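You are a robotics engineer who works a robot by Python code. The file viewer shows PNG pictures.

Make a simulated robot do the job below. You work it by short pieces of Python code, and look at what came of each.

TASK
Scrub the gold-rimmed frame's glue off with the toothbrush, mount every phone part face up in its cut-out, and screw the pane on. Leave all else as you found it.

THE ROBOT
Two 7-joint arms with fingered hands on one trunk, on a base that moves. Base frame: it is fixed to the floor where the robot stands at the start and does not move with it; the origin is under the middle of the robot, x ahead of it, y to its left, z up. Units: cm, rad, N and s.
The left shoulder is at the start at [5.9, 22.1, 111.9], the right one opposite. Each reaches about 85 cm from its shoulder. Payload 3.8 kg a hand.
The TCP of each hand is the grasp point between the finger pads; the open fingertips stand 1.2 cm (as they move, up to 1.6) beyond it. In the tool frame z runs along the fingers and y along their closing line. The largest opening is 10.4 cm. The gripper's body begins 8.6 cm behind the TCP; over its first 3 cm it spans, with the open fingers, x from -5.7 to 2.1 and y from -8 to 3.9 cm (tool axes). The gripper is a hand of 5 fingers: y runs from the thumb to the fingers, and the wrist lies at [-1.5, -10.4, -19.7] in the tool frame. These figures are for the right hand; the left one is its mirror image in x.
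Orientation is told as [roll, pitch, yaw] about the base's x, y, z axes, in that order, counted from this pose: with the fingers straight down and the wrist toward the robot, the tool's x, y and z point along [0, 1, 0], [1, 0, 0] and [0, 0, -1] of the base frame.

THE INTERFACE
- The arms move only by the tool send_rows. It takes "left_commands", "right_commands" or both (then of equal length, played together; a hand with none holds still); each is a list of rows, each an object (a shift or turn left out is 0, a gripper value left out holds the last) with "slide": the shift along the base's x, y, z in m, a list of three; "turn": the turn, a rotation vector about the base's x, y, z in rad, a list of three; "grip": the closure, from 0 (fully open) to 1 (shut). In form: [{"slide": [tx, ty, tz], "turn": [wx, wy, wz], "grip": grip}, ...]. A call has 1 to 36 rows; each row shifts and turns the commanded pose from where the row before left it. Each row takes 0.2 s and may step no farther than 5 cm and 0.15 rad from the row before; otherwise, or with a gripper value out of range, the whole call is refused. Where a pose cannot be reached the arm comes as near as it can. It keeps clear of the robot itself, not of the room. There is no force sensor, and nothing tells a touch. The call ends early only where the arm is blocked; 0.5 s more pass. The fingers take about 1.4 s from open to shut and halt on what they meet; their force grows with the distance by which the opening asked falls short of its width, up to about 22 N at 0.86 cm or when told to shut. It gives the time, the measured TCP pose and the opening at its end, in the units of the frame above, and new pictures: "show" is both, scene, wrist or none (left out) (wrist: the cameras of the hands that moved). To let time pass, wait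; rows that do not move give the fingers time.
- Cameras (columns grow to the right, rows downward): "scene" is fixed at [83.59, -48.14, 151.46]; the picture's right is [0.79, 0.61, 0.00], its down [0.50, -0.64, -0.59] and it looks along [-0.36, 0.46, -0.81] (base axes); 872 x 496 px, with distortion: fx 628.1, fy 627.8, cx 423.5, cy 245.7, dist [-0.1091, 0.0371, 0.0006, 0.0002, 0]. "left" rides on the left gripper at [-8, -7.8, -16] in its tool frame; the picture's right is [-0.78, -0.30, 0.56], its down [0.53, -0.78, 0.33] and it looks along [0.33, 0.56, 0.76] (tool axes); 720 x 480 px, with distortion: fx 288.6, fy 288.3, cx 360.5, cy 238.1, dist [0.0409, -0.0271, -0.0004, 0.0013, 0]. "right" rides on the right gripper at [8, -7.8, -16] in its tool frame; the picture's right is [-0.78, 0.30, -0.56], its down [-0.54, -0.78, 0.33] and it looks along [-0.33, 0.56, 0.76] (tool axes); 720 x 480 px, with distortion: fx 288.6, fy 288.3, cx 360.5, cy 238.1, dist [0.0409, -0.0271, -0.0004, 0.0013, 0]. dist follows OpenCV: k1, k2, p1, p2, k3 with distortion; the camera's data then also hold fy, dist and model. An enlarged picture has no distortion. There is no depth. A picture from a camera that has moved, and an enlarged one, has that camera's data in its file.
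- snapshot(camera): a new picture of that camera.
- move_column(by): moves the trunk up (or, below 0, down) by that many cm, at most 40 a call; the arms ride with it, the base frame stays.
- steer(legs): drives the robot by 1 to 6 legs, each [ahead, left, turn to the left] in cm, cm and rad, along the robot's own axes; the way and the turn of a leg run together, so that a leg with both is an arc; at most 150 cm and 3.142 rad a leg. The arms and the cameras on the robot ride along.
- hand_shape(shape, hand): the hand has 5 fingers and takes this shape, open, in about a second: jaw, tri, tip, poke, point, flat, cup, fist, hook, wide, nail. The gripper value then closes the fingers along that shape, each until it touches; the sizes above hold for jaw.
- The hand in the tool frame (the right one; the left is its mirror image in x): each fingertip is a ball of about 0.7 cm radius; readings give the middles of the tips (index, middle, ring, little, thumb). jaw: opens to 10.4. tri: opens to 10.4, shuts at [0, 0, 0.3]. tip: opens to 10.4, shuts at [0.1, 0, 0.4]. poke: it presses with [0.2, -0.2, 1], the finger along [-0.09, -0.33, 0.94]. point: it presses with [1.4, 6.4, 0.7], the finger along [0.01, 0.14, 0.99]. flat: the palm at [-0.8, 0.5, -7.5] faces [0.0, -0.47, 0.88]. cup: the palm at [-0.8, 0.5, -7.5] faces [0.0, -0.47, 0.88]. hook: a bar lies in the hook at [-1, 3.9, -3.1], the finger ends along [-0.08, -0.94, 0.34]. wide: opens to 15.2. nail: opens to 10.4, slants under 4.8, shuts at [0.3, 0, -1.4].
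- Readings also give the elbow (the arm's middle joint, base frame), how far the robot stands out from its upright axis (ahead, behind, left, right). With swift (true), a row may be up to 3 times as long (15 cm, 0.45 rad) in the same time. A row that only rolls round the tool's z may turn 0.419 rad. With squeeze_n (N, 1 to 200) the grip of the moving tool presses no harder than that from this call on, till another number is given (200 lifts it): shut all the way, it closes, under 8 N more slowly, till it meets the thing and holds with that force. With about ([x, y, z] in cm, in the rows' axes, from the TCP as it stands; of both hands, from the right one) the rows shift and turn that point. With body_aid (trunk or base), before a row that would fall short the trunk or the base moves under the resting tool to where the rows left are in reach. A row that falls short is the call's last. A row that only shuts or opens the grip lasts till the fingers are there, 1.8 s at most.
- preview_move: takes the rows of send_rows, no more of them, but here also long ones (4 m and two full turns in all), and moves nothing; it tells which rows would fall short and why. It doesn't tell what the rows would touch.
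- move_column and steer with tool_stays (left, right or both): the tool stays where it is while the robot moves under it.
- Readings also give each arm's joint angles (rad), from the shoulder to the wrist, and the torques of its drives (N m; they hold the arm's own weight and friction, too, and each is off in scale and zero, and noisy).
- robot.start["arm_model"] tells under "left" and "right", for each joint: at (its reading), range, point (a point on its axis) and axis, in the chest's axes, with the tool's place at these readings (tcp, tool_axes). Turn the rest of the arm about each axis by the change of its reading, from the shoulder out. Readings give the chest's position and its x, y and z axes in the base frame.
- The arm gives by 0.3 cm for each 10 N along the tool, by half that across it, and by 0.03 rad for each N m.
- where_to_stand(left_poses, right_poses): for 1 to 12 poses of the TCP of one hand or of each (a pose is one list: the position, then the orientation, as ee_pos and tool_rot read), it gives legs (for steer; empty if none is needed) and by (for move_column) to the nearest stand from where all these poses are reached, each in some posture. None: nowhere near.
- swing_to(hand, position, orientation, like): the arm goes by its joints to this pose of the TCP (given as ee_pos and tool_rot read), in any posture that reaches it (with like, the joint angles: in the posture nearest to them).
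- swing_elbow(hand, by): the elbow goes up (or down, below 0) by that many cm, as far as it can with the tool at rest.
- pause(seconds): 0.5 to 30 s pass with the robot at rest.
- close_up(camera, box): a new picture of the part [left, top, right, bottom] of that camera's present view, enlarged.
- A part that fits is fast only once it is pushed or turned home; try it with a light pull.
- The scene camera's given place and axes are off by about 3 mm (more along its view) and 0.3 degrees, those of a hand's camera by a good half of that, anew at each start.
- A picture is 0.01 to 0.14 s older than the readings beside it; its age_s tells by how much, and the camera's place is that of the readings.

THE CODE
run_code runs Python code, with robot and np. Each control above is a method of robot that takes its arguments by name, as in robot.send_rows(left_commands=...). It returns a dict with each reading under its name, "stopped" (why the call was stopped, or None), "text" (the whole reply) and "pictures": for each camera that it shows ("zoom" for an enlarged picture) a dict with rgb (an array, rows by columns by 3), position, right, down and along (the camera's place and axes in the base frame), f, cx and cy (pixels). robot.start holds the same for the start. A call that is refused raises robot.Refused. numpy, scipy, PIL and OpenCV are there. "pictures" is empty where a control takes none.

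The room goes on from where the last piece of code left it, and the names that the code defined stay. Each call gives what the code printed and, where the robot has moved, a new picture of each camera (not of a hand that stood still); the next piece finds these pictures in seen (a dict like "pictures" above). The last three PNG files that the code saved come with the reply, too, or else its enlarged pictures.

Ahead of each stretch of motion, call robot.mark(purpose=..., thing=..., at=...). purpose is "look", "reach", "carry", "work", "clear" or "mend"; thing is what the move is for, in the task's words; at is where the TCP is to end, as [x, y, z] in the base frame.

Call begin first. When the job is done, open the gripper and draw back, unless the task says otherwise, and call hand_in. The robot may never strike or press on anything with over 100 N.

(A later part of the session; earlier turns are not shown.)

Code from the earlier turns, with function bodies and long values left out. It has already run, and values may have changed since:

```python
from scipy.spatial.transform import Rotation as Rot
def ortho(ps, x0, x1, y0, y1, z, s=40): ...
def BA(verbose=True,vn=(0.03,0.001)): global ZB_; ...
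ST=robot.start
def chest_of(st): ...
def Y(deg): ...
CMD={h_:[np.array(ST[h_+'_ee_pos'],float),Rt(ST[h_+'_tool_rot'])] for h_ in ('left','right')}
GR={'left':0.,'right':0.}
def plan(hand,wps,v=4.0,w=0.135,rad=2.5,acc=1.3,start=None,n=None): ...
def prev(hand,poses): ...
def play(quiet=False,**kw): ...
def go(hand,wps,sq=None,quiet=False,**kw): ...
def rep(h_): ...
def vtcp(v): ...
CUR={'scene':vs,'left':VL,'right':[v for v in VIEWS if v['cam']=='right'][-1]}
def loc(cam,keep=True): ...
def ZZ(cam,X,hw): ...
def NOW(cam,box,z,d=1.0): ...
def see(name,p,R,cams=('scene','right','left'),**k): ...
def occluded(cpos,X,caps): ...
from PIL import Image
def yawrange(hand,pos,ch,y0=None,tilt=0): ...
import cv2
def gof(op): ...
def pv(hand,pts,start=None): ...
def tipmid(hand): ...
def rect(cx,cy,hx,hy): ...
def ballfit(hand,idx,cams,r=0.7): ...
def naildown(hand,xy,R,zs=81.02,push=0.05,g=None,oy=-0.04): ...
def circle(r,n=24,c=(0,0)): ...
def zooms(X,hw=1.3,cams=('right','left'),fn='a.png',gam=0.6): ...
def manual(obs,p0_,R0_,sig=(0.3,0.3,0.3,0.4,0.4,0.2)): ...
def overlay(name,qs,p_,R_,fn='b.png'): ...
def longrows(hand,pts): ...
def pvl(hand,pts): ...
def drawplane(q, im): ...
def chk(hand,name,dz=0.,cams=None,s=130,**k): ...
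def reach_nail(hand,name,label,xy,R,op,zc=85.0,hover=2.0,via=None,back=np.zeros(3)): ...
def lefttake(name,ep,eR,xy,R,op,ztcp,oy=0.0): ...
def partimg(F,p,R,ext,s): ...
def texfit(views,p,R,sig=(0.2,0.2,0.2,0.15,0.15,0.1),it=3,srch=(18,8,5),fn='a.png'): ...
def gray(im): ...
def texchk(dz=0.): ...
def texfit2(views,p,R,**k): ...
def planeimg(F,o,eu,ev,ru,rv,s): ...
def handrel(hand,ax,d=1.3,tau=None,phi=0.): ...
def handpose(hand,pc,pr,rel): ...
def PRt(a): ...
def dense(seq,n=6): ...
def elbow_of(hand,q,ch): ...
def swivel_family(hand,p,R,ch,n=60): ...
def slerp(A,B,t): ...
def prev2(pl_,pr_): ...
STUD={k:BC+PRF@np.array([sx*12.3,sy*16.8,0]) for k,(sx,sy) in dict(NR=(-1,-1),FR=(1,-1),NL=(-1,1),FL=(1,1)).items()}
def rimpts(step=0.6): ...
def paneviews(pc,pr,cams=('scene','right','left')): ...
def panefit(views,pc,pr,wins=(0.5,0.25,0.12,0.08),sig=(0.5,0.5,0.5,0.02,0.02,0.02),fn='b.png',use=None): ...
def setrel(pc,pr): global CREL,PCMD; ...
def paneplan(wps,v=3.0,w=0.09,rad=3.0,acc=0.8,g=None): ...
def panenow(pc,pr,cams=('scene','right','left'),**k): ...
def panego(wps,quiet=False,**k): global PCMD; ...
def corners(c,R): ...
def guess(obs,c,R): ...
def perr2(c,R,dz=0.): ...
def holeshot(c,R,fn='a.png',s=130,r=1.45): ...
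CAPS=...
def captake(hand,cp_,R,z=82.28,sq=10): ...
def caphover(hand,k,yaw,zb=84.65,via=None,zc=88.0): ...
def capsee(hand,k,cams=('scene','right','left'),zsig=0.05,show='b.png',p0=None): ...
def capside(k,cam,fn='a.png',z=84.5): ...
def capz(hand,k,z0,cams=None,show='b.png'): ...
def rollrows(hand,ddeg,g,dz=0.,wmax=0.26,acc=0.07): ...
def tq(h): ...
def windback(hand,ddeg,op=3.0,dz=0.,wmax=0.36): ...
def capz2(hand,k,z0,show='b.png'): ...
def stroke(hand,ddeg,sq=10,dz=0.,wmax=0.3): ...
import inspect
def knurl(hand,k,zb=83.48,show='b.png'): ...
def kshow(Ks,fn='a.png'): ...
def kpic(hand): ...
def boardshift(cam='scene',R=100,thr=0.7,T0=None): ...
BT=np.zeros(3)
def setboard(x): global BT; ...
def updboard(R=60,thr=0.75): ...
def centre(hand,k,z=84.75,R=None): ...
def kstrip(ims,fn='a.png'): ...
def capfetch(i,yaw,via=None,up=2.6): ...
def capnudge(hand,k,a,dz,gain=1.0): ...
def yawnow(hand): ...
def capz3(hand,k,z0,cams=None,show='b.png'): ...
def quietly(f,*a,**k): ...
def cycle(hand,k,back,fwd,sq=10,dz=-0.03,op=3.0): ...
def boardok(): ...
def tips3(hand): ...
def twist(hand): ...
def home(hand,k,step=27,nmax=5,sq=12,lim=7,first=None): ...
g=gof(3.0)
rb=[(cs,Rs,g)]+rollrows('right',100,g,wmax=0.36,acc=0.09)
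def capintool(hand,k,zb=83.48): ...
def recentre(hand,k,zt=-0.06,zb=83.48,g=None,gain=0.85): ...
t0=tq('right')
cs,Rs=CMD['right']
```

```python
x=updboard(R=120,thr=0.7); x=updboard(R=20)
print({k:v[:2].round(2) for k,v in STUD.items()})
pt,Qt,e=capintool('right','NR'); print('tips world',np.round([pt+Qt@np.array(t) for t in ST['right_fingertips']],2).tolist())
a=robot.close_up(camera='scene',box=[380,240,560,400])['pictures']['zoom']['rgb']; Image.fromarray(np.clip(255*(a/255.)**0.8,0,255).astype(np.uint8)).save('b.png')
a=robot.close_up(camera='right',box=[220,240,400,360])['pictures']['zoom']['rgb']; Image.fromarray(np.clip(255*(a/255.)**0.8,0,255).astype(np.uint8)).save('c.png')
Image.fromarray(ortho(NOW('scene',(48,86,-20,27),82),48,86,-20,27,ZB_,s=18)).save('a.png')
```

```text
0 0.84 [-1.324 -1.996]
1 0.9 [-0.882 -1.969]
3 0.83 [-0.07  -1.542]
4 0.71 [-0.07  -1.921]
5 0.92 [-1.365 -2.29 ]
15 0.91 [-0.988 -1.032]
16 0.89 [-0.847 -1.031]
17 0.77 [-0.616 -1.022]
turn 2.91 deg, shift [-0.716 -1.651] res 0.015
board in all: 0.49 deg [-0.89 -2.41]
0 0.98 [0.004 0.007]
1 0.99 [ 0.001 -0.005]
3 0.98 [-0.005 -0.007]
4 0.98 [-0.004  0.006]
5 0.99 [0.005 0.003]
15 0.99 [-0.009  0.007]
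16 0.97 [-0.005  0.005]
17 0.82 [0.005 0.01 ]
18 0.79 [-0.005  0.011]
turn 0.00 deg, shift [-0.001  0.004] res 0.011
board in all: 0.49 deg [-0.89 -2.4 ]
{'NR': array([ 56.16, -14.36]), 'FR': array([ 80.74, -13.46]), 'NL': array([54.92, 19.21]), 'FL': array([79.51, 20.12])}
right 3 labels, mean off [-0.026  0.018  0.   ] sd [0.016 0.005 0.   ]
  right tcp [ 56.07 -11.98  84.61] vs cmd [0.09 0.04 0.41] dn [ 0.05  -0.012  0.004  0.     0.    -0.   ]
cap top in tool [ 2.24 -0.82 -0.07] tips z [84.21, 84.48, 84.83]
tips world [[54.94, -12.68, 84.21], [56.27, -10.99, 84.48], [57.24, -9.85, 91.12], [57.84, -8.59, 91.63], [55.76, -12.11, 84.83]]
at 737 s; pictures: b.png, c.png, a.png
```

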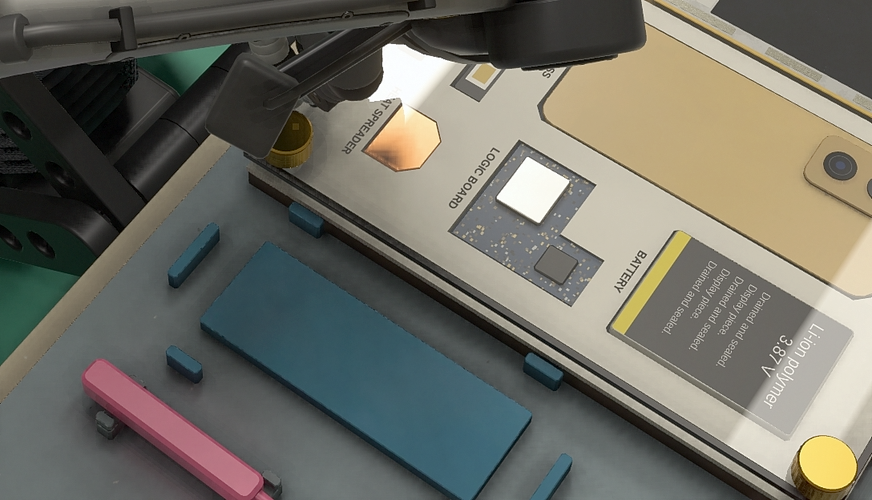

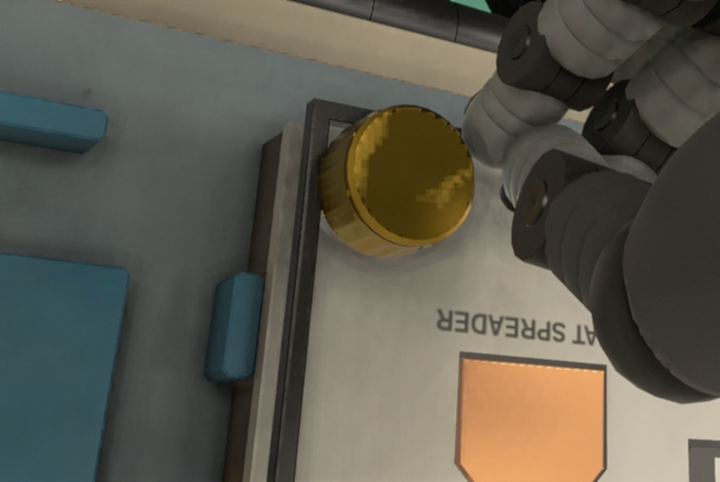

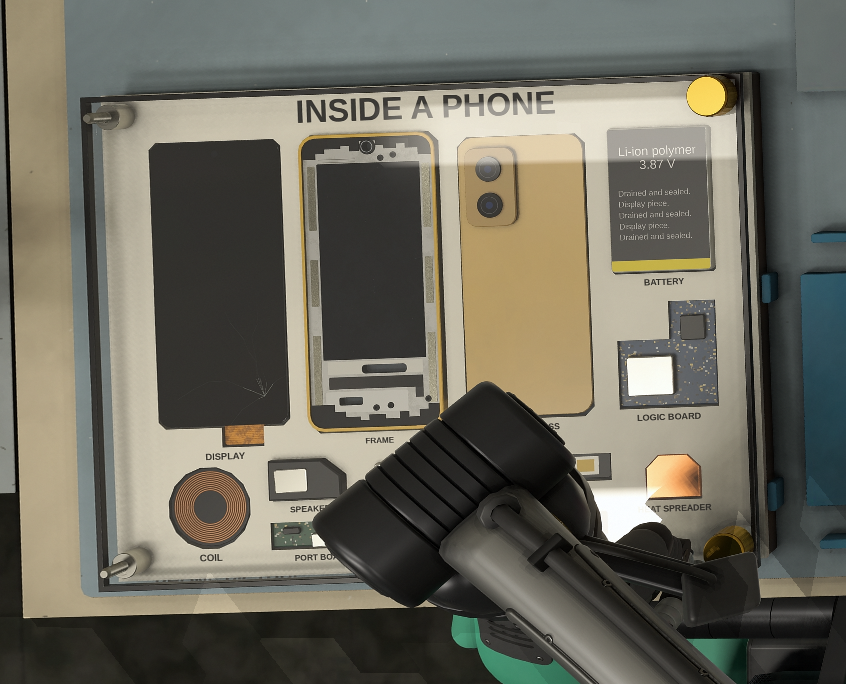

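```python
cs,Rs=CMD['right']; pt,Qt=vtcp(CUR['right'])
R=Y(250); tg=np.array([*STUD['NR'][:2],84.72])-R@np.array([0,0.03,0])
c_=cs+(tg-pt)+[0,0,0.0]; g=gof(3.3)
wps=[(cs+[0,0.3,1.9],Rs,gof(1.5),1.2),(c_+[0,0,1.9],R,g,2.0),(c_+[0,0,0.55],R,g,0.7)]
rows=plan('right',wps,rad=0.8); print(len(rows),prev('right',rows))
robot.mark(purpose='mend',thing='screw cap of the pane (near right)',at=[float(x) for x in tg])
play(right=rows); boardok(); capintool('right','NR')
Image.fromarray(np.hstack([capside('NR','scene'),capside('NR','right')])).save('a.png')
```

```text
17 every row is in reach
right t 741.1 pos [ 56.09 -14.45  84.96] err [ 0.01 -0.07  0.1 ] [-0.004  0.001 -0.006] open 3.29 q [ 1.97  0.65 -2.01  2.16  1.71 -1.85 -2.89] elb [52.56, -34.21, 115.92] tau [14.02, -0.41, 8.63, 0.82, 0.28, -0.97, 0.03]
  board moved -0.03 deg [-0.024 -0.002]
right 5 labels, mean off [-0.014  0.002  0.   ] sd [0.005 0.014 0.   ]
  right tcp [ 56.06 -14.29  84.98] vs cmd [-0.02  0.09  0.12] dn [ 0.018  0.062 -0.042 -0.     0.    -0.   ]
cap top in tool [0.09 0.04 0.31] tips z [84.6, 84.57, 84.66]
at 741 s; pictures: scene, right, a.png
```

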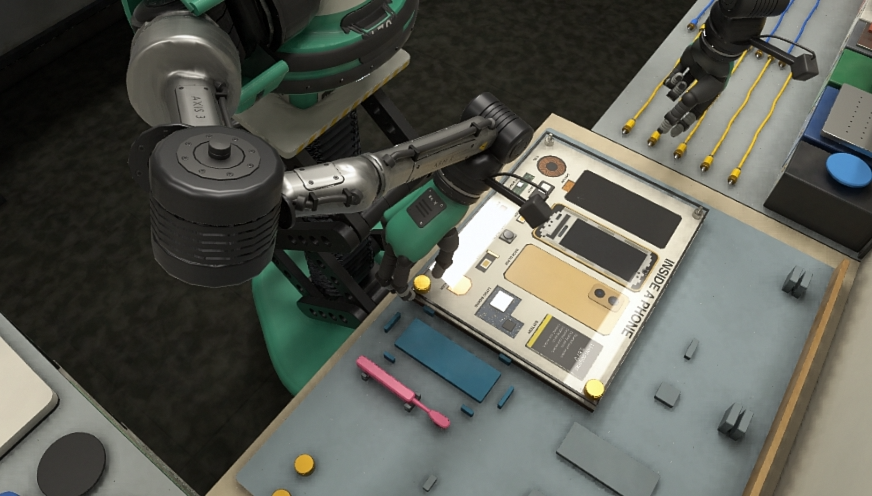

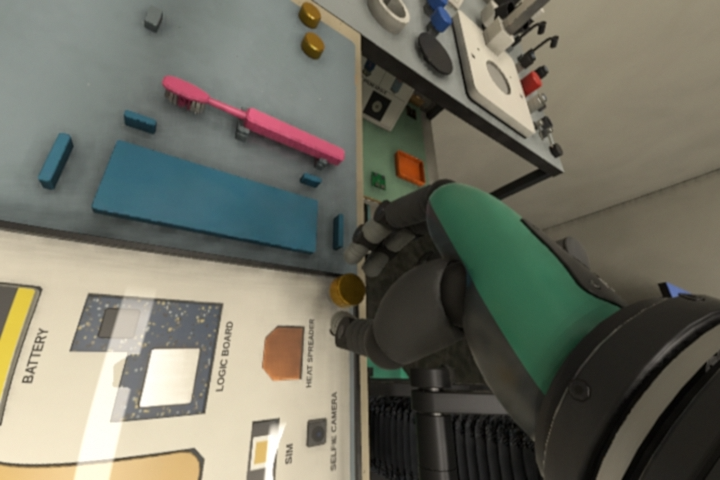

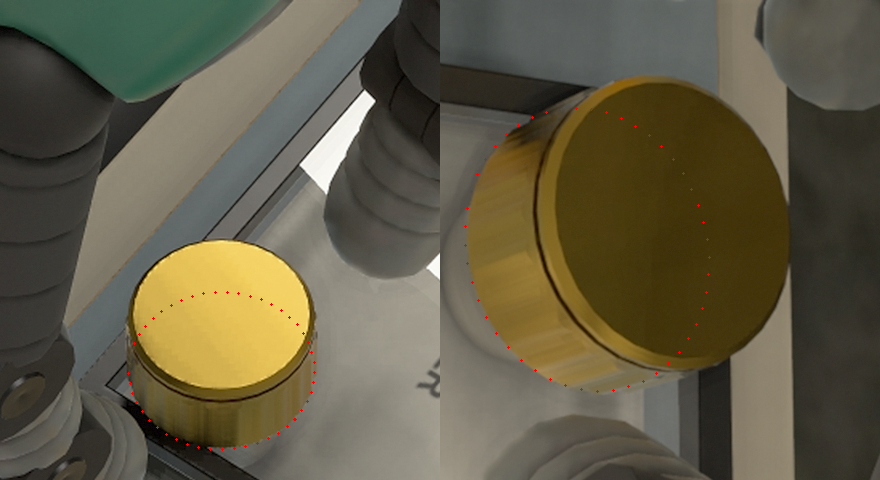

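```python
def spic(k,hw=14):
    q=ZZ('scene',np.array([*STUD[k][:2],84.2]),hw); return np.clip(255*(q['rgb']/255.)**0.6,0,255).astype(np.uint8)
cs,Rs=CMD['right']; g=gof(3.2); t0=tq('right')
robot.mark(purpose='work',thing='screw cap of the pane (near right)',at=[*map(float,STUD['NR'][:2]),84.68])
play(right=[(cs+[0.03,0,-0.2],Rs,g),(cs+[0.05,0,-0.3],Rs,g),(cs+[0.05,0,-0.3],Rs,1.0)],squeeze_n=8); print(tips3('right').tolist())
S0=spic('NR'); A0=kpic('right')
play(squeeze_n=8,right=rollrows('right',-9,1.0)); print(tips3('right').tolist())
S1=spic('NR'); A1=kpic('right'); boardok()
kstrip([A0,A1],'a.png'); Image.fromarray(np.hstack([S0[:,170:700],S1[:,170:700]])).save('b.png')
```

```text
right t 742.8 pos [ 56.04 -14.56  84.79] err [-0.09 -0.18  0.23] [-0.004  0.001 -0.006] open 1.31 q [ 1.96  0.65 -2.02  2.15  1.71 -1.84 -2.89] elb [52.13, -34.37, 115.74] tau [14.42, -1.27, 9.18, 0.44, 0.19, -0.91, -0.05]
[[0.85, 1.17, 0.4], [-0.94, 1.2, 0.43], [-0.03, -1.44, 0.38]]
right t 743.9 pos [ 56.08 -14.47  84.76] err [-0.05 -0.09  0.2 ] [-0.002 -0.001 -0.006] open 1.07 q [ 1.95  0.66 -2.    2.11  1.78 -1.84 -2.79] elb [52.14, -34.54, 115.89] tau [14.93, -0.99, 9.36, 0.2, 0.23, -1.44, 0.14]
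[[0.85, 1.17, 0.4], [-0.77, 1.14, 0.51], [-0.15, -1.5, 0.28]]
  board moved 0.00 deg [0.001 0.001]
at 744 s; pictures: scene, right, a.png, b.png
```

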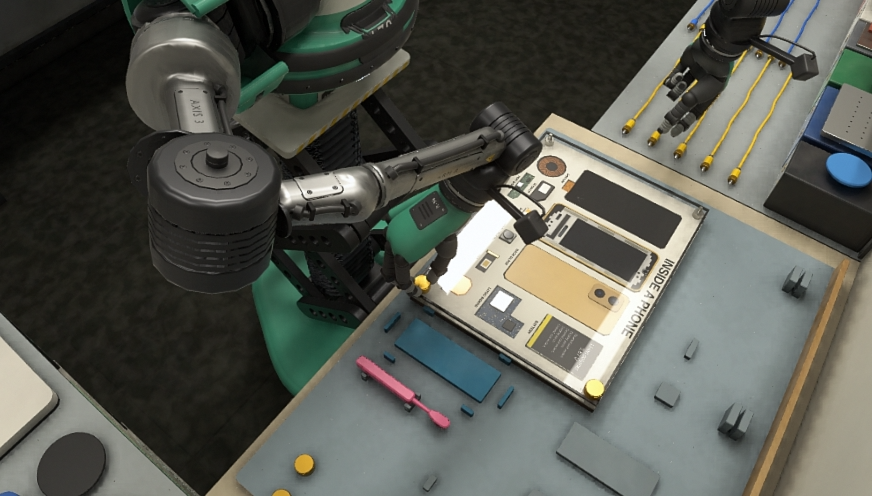

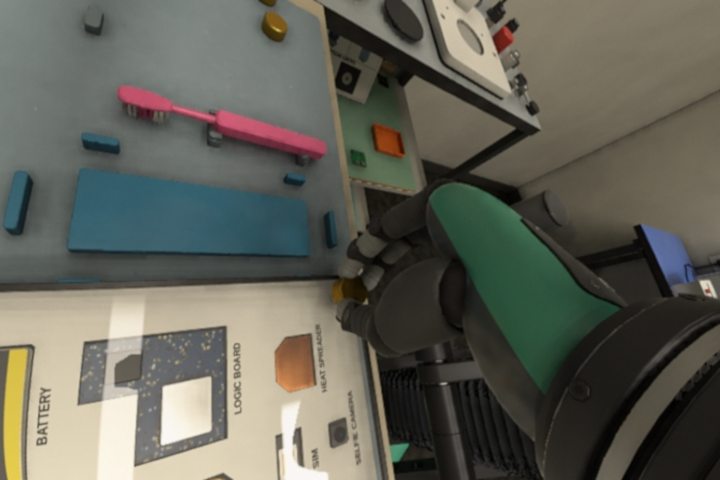

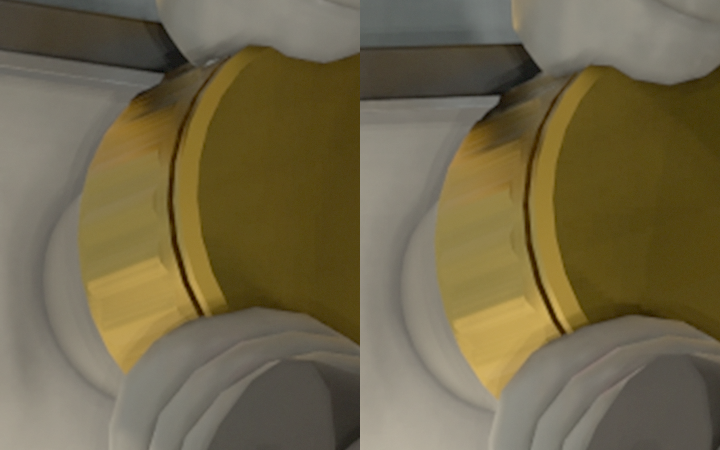

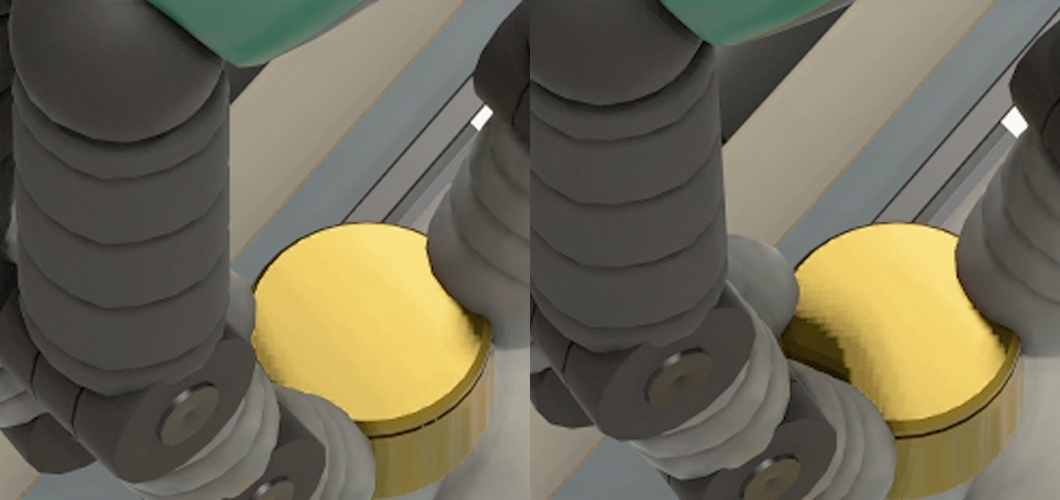

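```python
def enh(im):
    g=im.astype(np.float32).mean(2); g=cv2.GaussianBlur(g,(0,0),1.2)-cv2.GaussianBlur(g,(0,0),12)
    return np.clip(128+g*14,0,255).astype(np.uint8)
c0=S0[380:500,520:680]; c1=S1[380:500,520:680]
top=np.hstack([cv2.resize(enh(S0)[380:500,520:680],None,fx=3,fy=3),cv2.resize(enh(S1)[380:500,520:680],None,fx=3,fy=3)])
Image.fromarray(top).save('b.png')
def knurlprof(A):
    """unwrap the knurl along the dark groove of the cap in a hand picture"""
    g=cv2.GaussianBlur(A.astype(np.float32).mean(2),(0,0),1.2); rid=cv2.GaussianBlur(g,(0,0),5)-g
    R_,G_,B_=[cv2.GaussianBlur(A[...,i].astype(np.float32),(0,0),6) for i in range(3)]
    gold=(R_-B_>45); pts=[]
    for y in range(110,340,4):
        s=np.where(gold[y,120:330],rid[y,120:330],0); x=s.argmax()
        if s[x]>12: pts.append((x+120,y))
    pts=np.array(pts,float); m=np.ones(len(pts),bool)
    for _ in range(4):
        c=np.polyfit(pts[m,1],pts[m,0],2); r=pts[:,0]-np.polyval(c,pts[:,1]); m=np.abs(r)<max(2.5,2*np.median(np.abs(r)))
    ya=-c[1]/2/c[0]; yy=ya+np.arange(-110,130); off=np.arange(-70,12)
    X=np.polyval(c,yy)[None]+off[:,None]; Yy=yy[None]-0.42*off[:,None]
    return cv2.remap(A,X.astype(np.float32),Yy.astype(np.float32),cv2.INTER_LINEAR),ya
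def kcmp(As,fn='a.png'):
    U=[knurlprof(A) for A in As]; print('apex',[round(u[1]) for u in U])
    o=np.vstack([np.vstack([np.hstack([u[0],np.repeat(enh(u[0])[...,None],3,2)]),np.zeros((2,480,3),np.uint8)]) for u in U])
    Image.fromarray(cv2.resize(o,None,fx=2.2,fy=2.2,interpolation=cv2.INTER_CUBIC)).save(fn)
kcmp([A0,A1]); kcmp(ims_prev,'c.png') if 'ims_prev' in globals() else None
```

```text
apex [219, 228]
at 744 s; pictures: b.png, a.png
```

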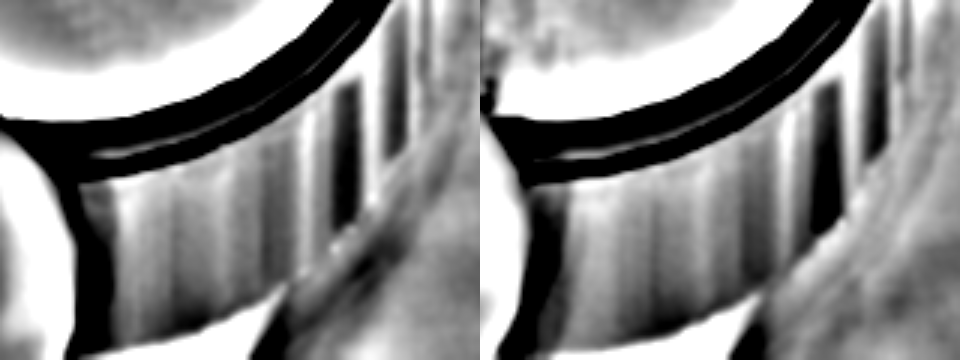

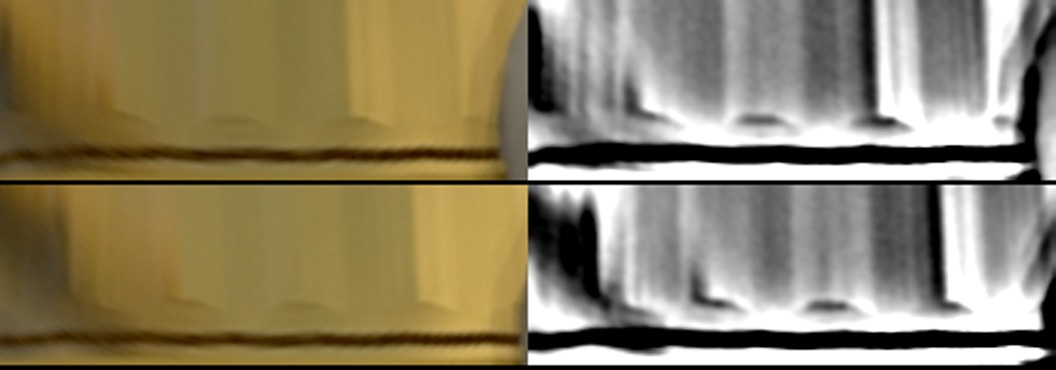

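```python
play(squeeze_n=8,right=rollrows('right',-6,1.0)); print(tips3('right').tolist())
S2=spic('NR'); A2=kpic('right'); boardok()
Image.fromarray(np.hstack([cv2.resize(enh(S)[380:500,520:680],None,fx=2.4,fy=2.4) for S in (S0,S1,S2)])).save('b.png')
kcmp([A0,A1,A2])
```

```text
right t 744.8 pos [ 56.25 -14.51  84.91] err [ 0.12 -0.13  0.35] [-0.005  0.001 -0.004] open 1.03 q [ 1.96  0.66 -2.01  2.08  1.83 -1.82 -2.73] elb [52.2, -34.61, 115.8] tau [15.04, -0.62, 10.24, 0.15, 0.09, -0.84, 0.21]
[[0.9, 1.05, 0.37], [-0.9, 1.28, 0.52], [-0.15, -1.37, 0.27]]
  board moved 0.00 deg [ 0.001 -0.001]
apex [219, 228, 227]
at 745 s; pictures: scene, right, b.png, a.png
```

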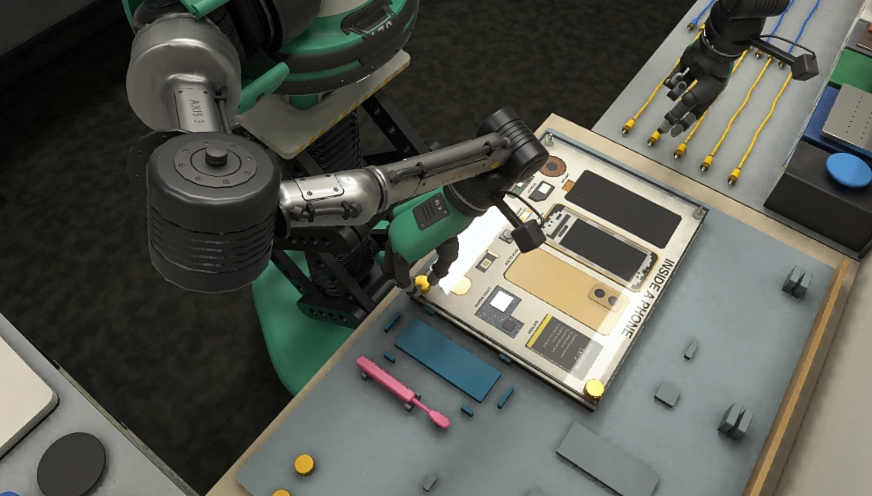

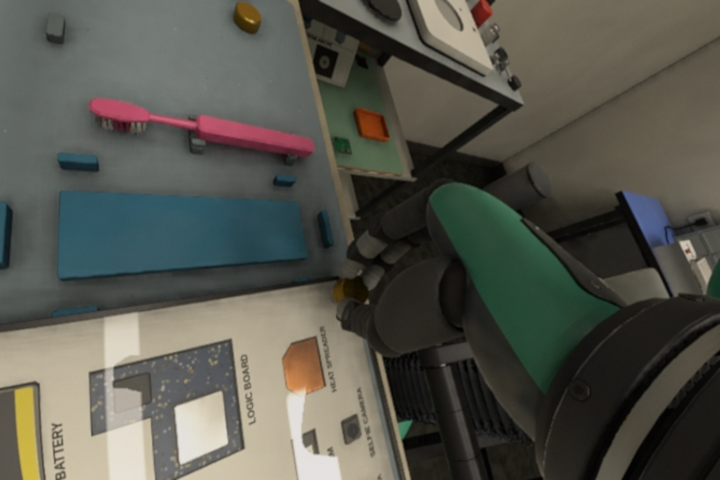

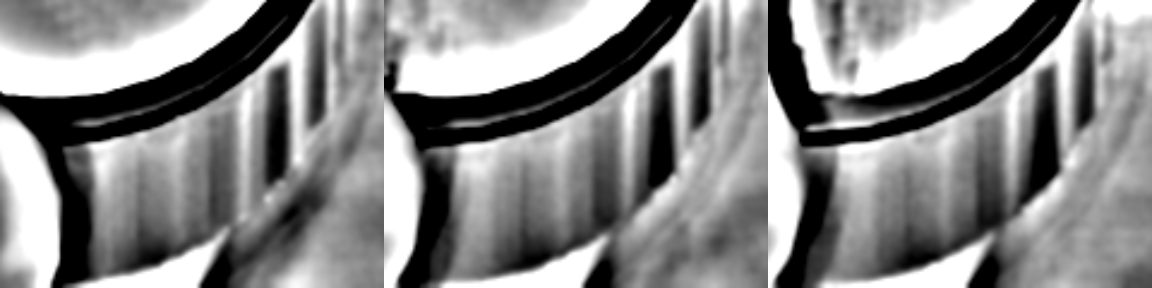

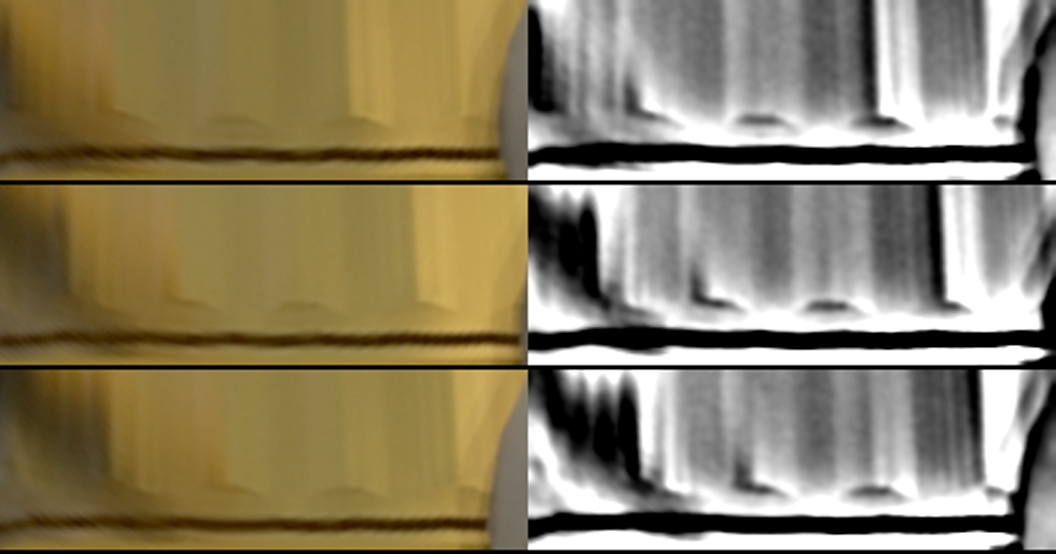

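```python
cs,Rs=CMD['right']; tg=cs+[0.9,2.15,0]
robot.mark(purpose='mend',thing='board with the pane',at=[float(x) for x in tg])
go('right',[(tg,Rs,1.0,0.45)],sq=8); print(tips3('right').tolist())
x=updboard(R=120,thr=0.7); quietly(updboard,R=20); print('in all',np.degrees(BT[0]).round(2),BT[1:].round(2))
print({k:v[:2].round(2) for k,v in STUD.items()})
Image.fromarray(ortho(NOW('scene',(48,86,-20,27),82),48,86,-20,27,ZB_,s=18)).save('a.png')
```

```text
right t 746.2 pos [ 56.91 -12.64  84.89] err [-0.12 -0.41  0.33] [-0.007  0.004 -0.005] open 1.12 q [ 1.94  0.59 -1.98  2.02  1.85 -1.83 -2.72] elb [53.47, -32.77, 115.5] tau [14.84, -1.88, 12.34, -0.4, -0.29, 2.19, -0.16]
[[0.97, 1.32, 0.37], [-0.86, 1.5, 0.55], [0.11, -1.04, 0.17]]
0 0.96 [0.928 1.388]
2 0.94 [0.673 1.362]
3 0.97 [0.567 1.251]
4 0.94 [0.563 1.358]
6 0.96 [0.859 1.421]
8 0.94 [0.714 1.411]
9 0.96 [0.641 1.415]
15 0.99 [0.831 1.107]
16 0.98 [0.791 1.112]
17 0.97 [0.731 1.112]
18 0.96 [0.677 1.108]
turn -0.82 deg, shift [0.752 1.283] res 0.008
board in all: -0.35 deg [-0.16 -1.12]
in all -0.36 [-0.16 -1.12]
{'NR': array([ 56.63, -12.91]), 'FR': array([ 81.23, -12.37]), 'NL': array([55.9 , 20.68]), 'FL': array([80.49, 21.22])}
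at 746 s; pictures: scene, right, a.png
```

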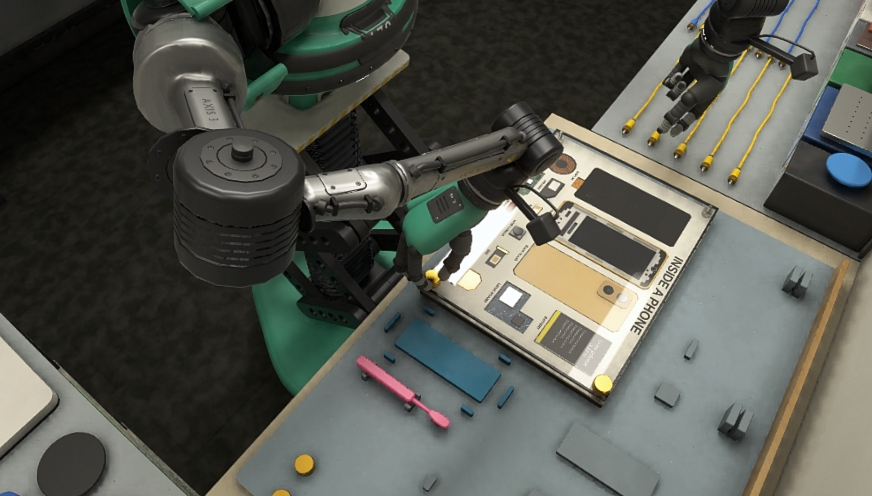

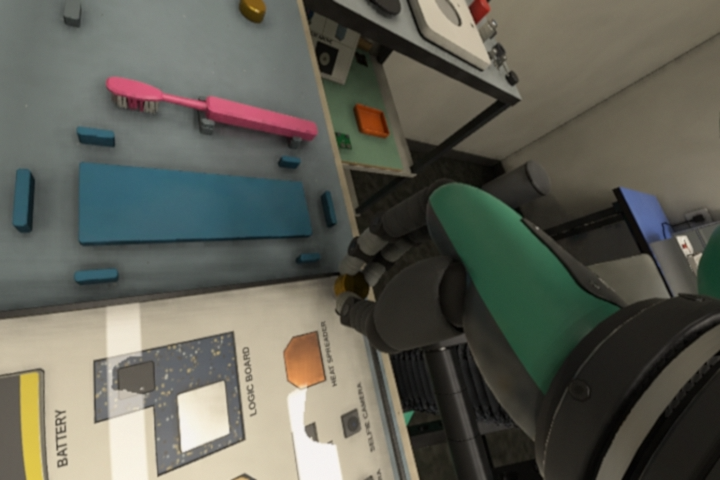

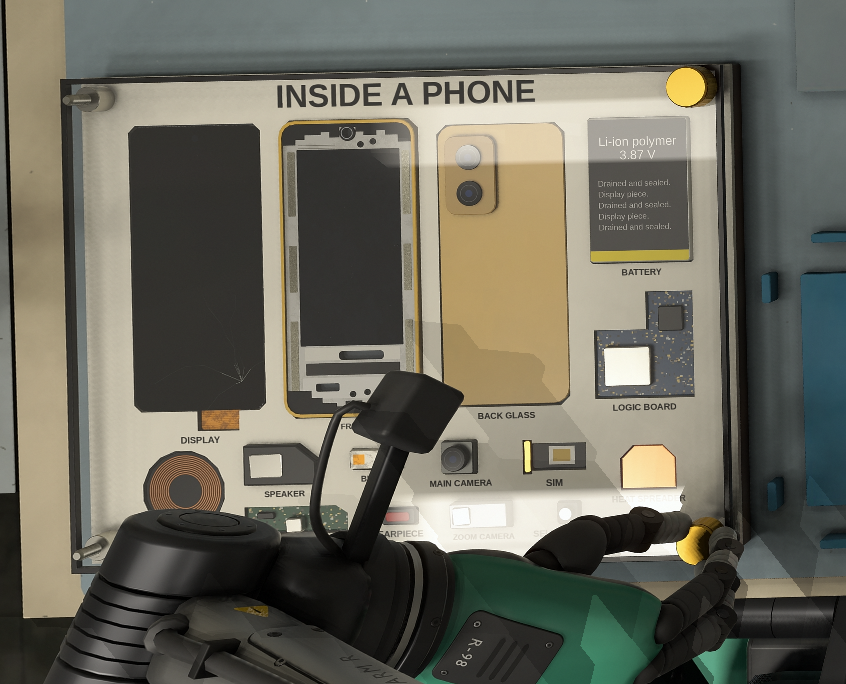

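```python
def fetchrows(i,yaw,via=None,up=2.6):
    cs,Rs=CMD['right']; R=Y(yaw); tg=np.array(CAPS[i],float)+[0,0,2.6]
    d=tg-cs; d[2]=0; u=d/np.linalg.norm(d)
    rows=[(cs,Rs,gof(3.4))]; g0=GR['right']; GR['right']=gof(3.4)
    wps=[(cs+[0,0,up],Rs,gof(3.4),1.5)]+(via or [])+[(tg-u*2+[0,0,2.5],R,gof(3.4),4),(tg,R,gof(3.4),1.5)]
    rows+=plan('right',wps,rad=2.0); GR['right']=g0
    return rows,tg
rr,tg=fetchrows(1,150)
cl,Rl=CMD['left']; LP=np.array([68,47,99.]); 
rl=[(cl,Rl,GR['left'])]+plan('left',[(cl+[0,4,4],slerp(Rl,Y(-10),0.1),None,3),(LP,Y(-10),None,3)],n=len(rr)-1)
print(len(rr),prev2(rl,rr))
print(yawrange('left',LP,chest_of(ST),y0=-10))
```

```text
18 every row is in reach
[-140, 150]
at 746 s; pictures: scene
```

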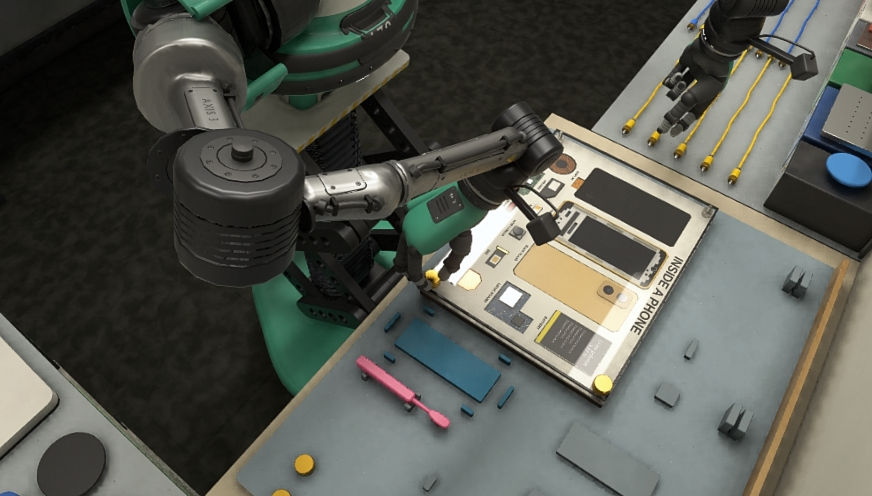

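```python
LP=np.array([70,52,99.])
rl=[(cl,Rl,GR['left'])]+plan('left',[(cl+[0,4,4],slerp(Rl,Y(70),0.1),None,3),(LP,Y(70),None,3)],n=len(rr)-1)
mx=lambda rows:(max(np.linalg.norm(a[0]-b[0]) for a,b in zip(rows,rows[1:])),max(Rot.from_matrix(a[1]@b[1].T).magnitude() for a,b in zip(rows,rows[1:])))
t=prev2(rl,rr); print(t,mx(rl),mx(rr))
if 'every row' in t:
    robot.mark(purpose='reach',thing='screw cap',at=[float(x) for x in tg])
    play(left=rl,right=rr); boardok(); loc('right')
    cp_,cR=see('cap',np.array(CAPS[1],float),np.eye(3),cams=('right',),sig=(0.3,0.3,0.001,0.001,0.001,0.001),wins=(0.25,0.12,0.06),show='a.png')
```

```text
every row is in reach (np.float64(1.9474555286893376), 0.05437397612928608) (np.float64(2.3325830146815654), 0.1332504831322654)
left t 751.3 pos [69.96 51.88 99.1 ] err [-0.04 -0.12  0.1 ] [-0.002  0.007  0.002] open 3.34 q [ 1.66  1.42 -1.29  1.86  0.96 -1.79  1.52] elb [34.75, 54.19, 112.22] tau [8.8, 1.77, 8.06, -0.59, -0.63, 0.05, -0.12]
right t 751.3 pos [ 59.62 -40.2   85.01] err [-0.06 -0.13  0.2 ] [ 0.003  0.004 -0.003] open 3.32 q [ 1.94  1.32 -2.01  1.5   2.05 -1.83 -2.45] elb [37.63, -46.33, 112.78] tau [11.88, -2.16, 9.71, 0.49, 0.52, -0.74, 0.08]
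  board moved -0.04 deg [0.042 0.071]
right no labels
  right tcp [ 59.66 -40.14  84.93] vs cmd [-0.02 -0.07  0.12] dn [0. 0. 0. 0. 0. 0.]
Traceback (most recent call last):
  File "code333", line 8, in <module>
    cp_,cR=see('cap',np.array(CAPS[1],float),np.eye(3),cams=('right',),sig=(0.3,0.3,0.001,0.001,0.001,0.001),wins=(0.25,0.12,0.06),show='a.png')
           ~~~^^^^^^^^^^^^^^^^^^^^^^^^^^^^^^^^^^^^^^^^^^^^^^^^^^^^^^^^^^^^^^^^^^^^^^^^^^^^^^^^^^^^^^^^^^^^^^^^^^^^^^^^^^^^^^^^^^^^^^^^^^^^^^^^^^
  File "code86", line 13, in see
    return fitpart(name,[VIEW(c_,p,ext) for c_ in cams],p,R,**k)
  File "code85", line 67, in fitpart
    cpos=F[0]['position'];P,T_=modelpts(m,p,R,cpos,h,d);W=p+loc3(P,h)@R.T;ok=~occluded(cpos,W,caps)
                                                                              ~~~~~~~~^^^^^^^^^^^^^
  File "code88", line 13, in occluded
    uv=proj(fv(S0[h_],CUR[h_]),X)
               ~~^^^^
IndexError: only integers, slices (`:`), ellipsis (`...`), numpy.newaxis (`None`) and integer or boolean arrays are valid indices
at 751 s; pictures: scene, right, left, 9259_zoom.png, 9260_zoom.png, 9261_zoom.png
```

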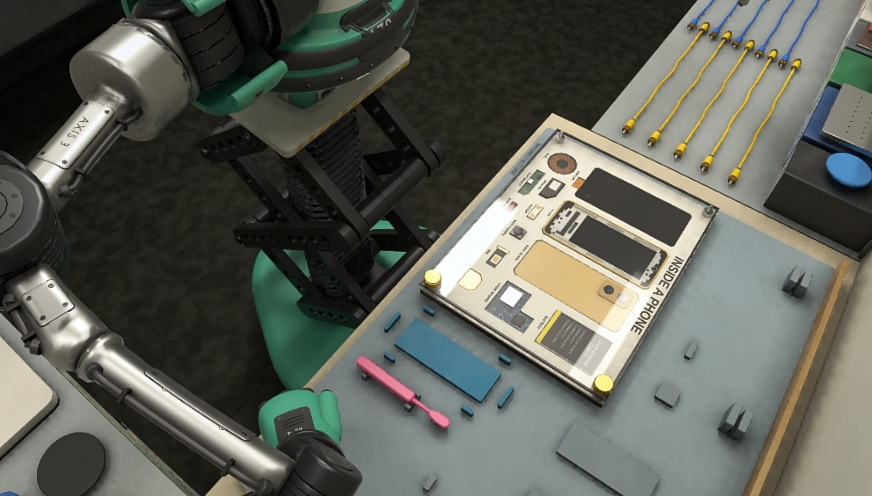

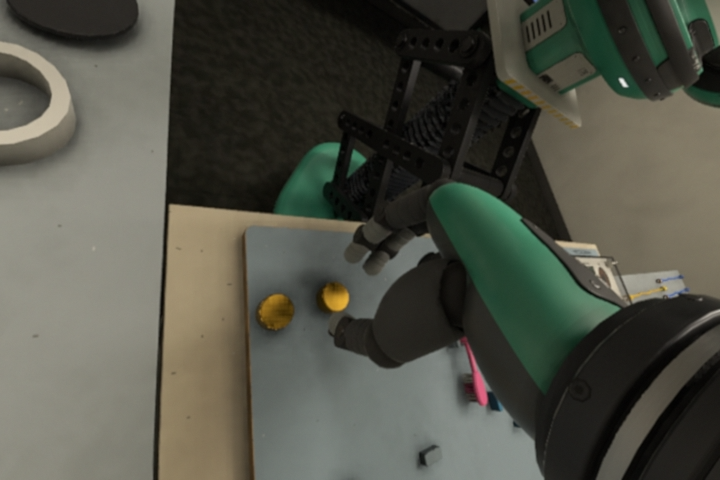

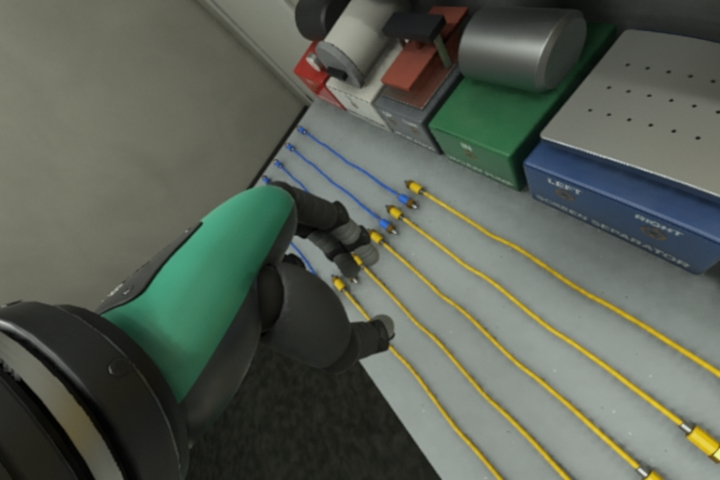

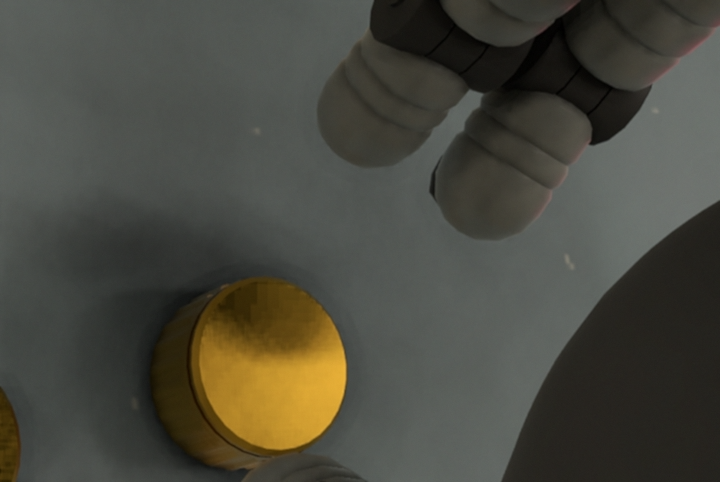

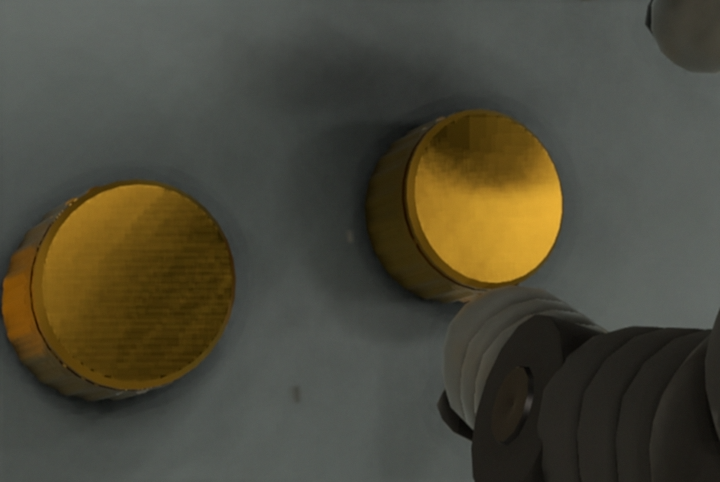

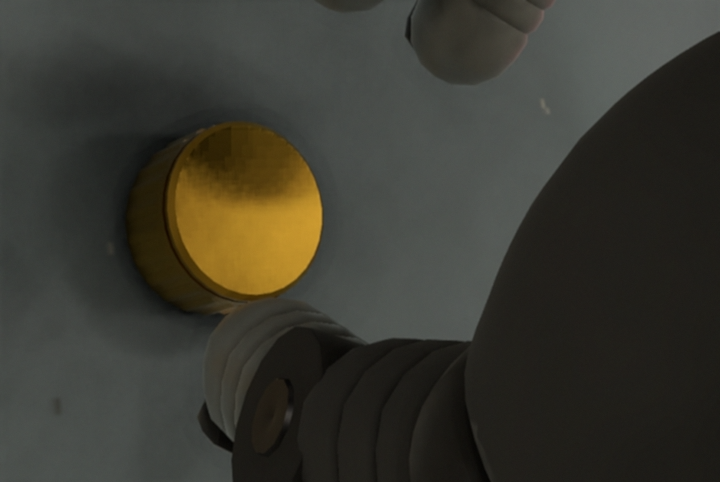

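```python
import types, dis
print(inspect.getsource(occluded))
def gl(code):
    s={i.argval for i in dis.get_instructions(code) if i.opname=='LOAD_GLOBAL'}
    for c in code.co_consts:
        if isinstance(c,types.CodeType): s|=gl(c)
    return s
sus={'S0','S1','S2','A0','A1','A2','K0','c0','c1','top','x','z','ims','u','g','mx','LP','rl','rr','cl','Rl','tgt','q0','q1','qa','home','twist','centre','cycle','enh','ch','xb','TURN','ZN','BT','tips3','spic','kpic','knurl','yawnow','quietly','R','t','a','b','cs','Rs','pt','Qt','tg','p1','rows','wps','c_','c2','rb','e','t0','im','r','r_','k','h','i','f','fn','copy','io'}
for n,fn_ in list(globals().items()):
    if isinstance(fn_,types.FunctionType) and fn_.__code__.co_filename.startswith('code') and int(fn_.__code__.co_filename[4:])<296:
        s_=gl(fn_.__code__)&sus
        if s_: print(n,fn_.__code__.co_filename,s_)
print(robot.start['pictures'].keys())
```

```text
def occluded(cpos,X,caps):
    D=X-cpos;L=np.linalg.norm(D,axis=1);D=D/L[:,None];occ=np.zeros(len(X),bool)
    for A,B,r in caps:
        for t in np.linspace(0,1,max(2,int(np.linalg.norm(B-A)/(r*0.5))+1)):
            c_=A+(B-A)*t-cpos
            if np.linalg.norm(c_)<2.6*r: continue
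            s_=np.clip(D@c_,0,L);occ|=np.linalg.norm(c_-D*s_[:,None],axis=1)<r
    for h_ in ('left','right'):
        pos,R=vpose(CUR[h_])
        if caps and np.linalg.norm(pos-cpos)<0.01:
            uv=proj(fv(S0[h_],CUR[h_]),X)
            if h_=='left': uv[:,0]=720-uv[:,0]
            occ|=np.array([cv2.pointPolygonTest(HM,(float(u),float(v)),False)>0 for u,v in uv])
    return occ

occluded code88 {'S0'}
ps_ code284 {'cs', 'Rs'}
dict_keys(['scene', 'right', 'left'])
at 751 s; pictures: none, as the robot has not moved
```

```python
S0=dict(robot.start['pictures'])
loc('right')
cp_,cR=see('cap',np.array(CAPS[1],float),np.eye(3),cams=('right',),sig=(0.3,0.3,0.001,0.001,0.001,0.001),wins=(0.25,0.12,0.06),show='a.png')
# the height of the cap's top is known, so a free fit checks the hand's height
a_,b_=see('cap',cp_,np.eye(3),cams=('right',),sig=(0.3,0.3,0.3,0.001,0.001,0.001),wins=(0.12,0.06),show='b.png')
```

```text
right no labels
  right tcp [ 59.66 -40.14  84.93] vs cmd [-0.02 -0.07  0.12] dn [0. 0. 0. 0. 0. 0.]
cap p [ 59.657 -40.074  82.21 ] rpy [-0.01 -0.   -0.  ] h 1.19 sd [0.005 0.005 0.001] [0.06 0.06 0.06] inl [41, 52, 33]
cap p [ 59.647 -40.032  82.135] rpy [-0.01 -0.   -0.  ] h 1.19 sd [0.011 0.032 0.054] [0.06 0.06 0.06] inl [26, 11, 52, 32]
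at 751 s; pictures: a.png, b.png
```

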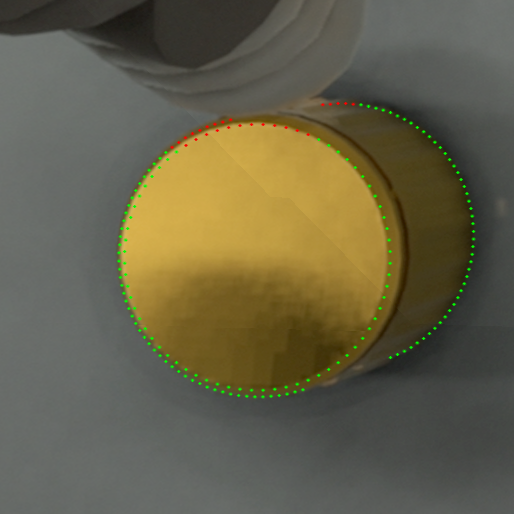

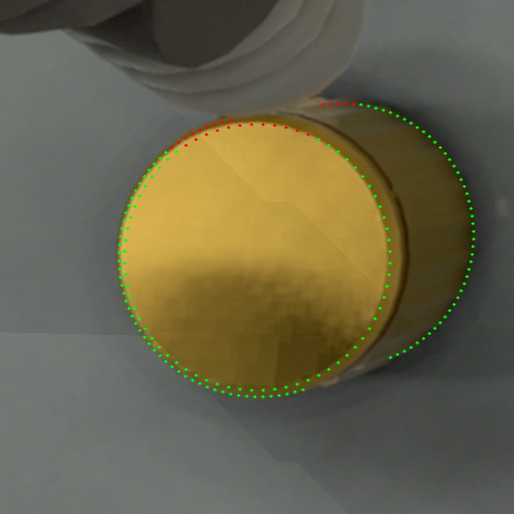

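```python
robot.mark(purpose='reach',thing='screw cap',at=[float(cp_[0]),float(cp_[1]),82.24])
a,b=captake('right',cp_,Y(150),z=82.22,sq=9)
tgt=np.array([*STUD['NL'][:2],84.8])
print(pvl('right',[(CMD['right'][0]+[0,0,6],Y(150)),(np.array([60,-10,89.]),Y(165)),(tgt+[0,0,3],Y(180)),(tgt,Y(180)),(tgt,Y(70)),(tgt,Y(-35))]))
```

```text
right t 752.7 pos [ 59.81 -40.18  82.36] err [ 0.06 -0.14  0.26] [-0.001  0.002 -0.005] open 3.12 q [ 1.94  1.3  -2.1   1.49  2.05 -1.75 -2.48] elb [38.23, -46.24, 112.74] tau [12.06, -1.93, 9.75, 0.77, 0.52, -0.83, 0.01]
right t 754.2 pos [ 59.82 -40.17  82.33] err [ 0.07 -0.13  0.23] [-0.001  0.001 -0.005] open 1.75 q [ 1.94  1.3  -2.09  1.49  2.05 -1.75 -2.48] elb [38.47, -46.29, 112.46] tau [11.68, -2.38, 9.81, 0.4, 0.57, -0.86, 0.02]
tips [[0.88, 1.32, 0.33], [-0.8, 1.36, 0.36], [-2.42, -0.75, -5.93], [-3.63, -0.79, -6.59], [0.03, -1.69, 0.22]]
right 4 labels, mean off [0.008 0.19  0.   ] sd [0.006 0.03  0.   ]
  right tcp [ 59.84 -40.1   82.24] vs cmd [ 0.09 -0.06  0.14] dn [-0.02   0.016  0.012 -0.    -0.     0.   ]
cap p [ 59.866 -40.076  82.21 ] rpy [ 0.  0. -0.] h 1.19 sd [0.01  0.008 0.001] [0.06 0.06 0.06] inl [14, 10, 29]
cap top in tool [-0.03 -0.01  0.03]
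every row is in reach
at 754 s; pictures: scene, right, a.png
```

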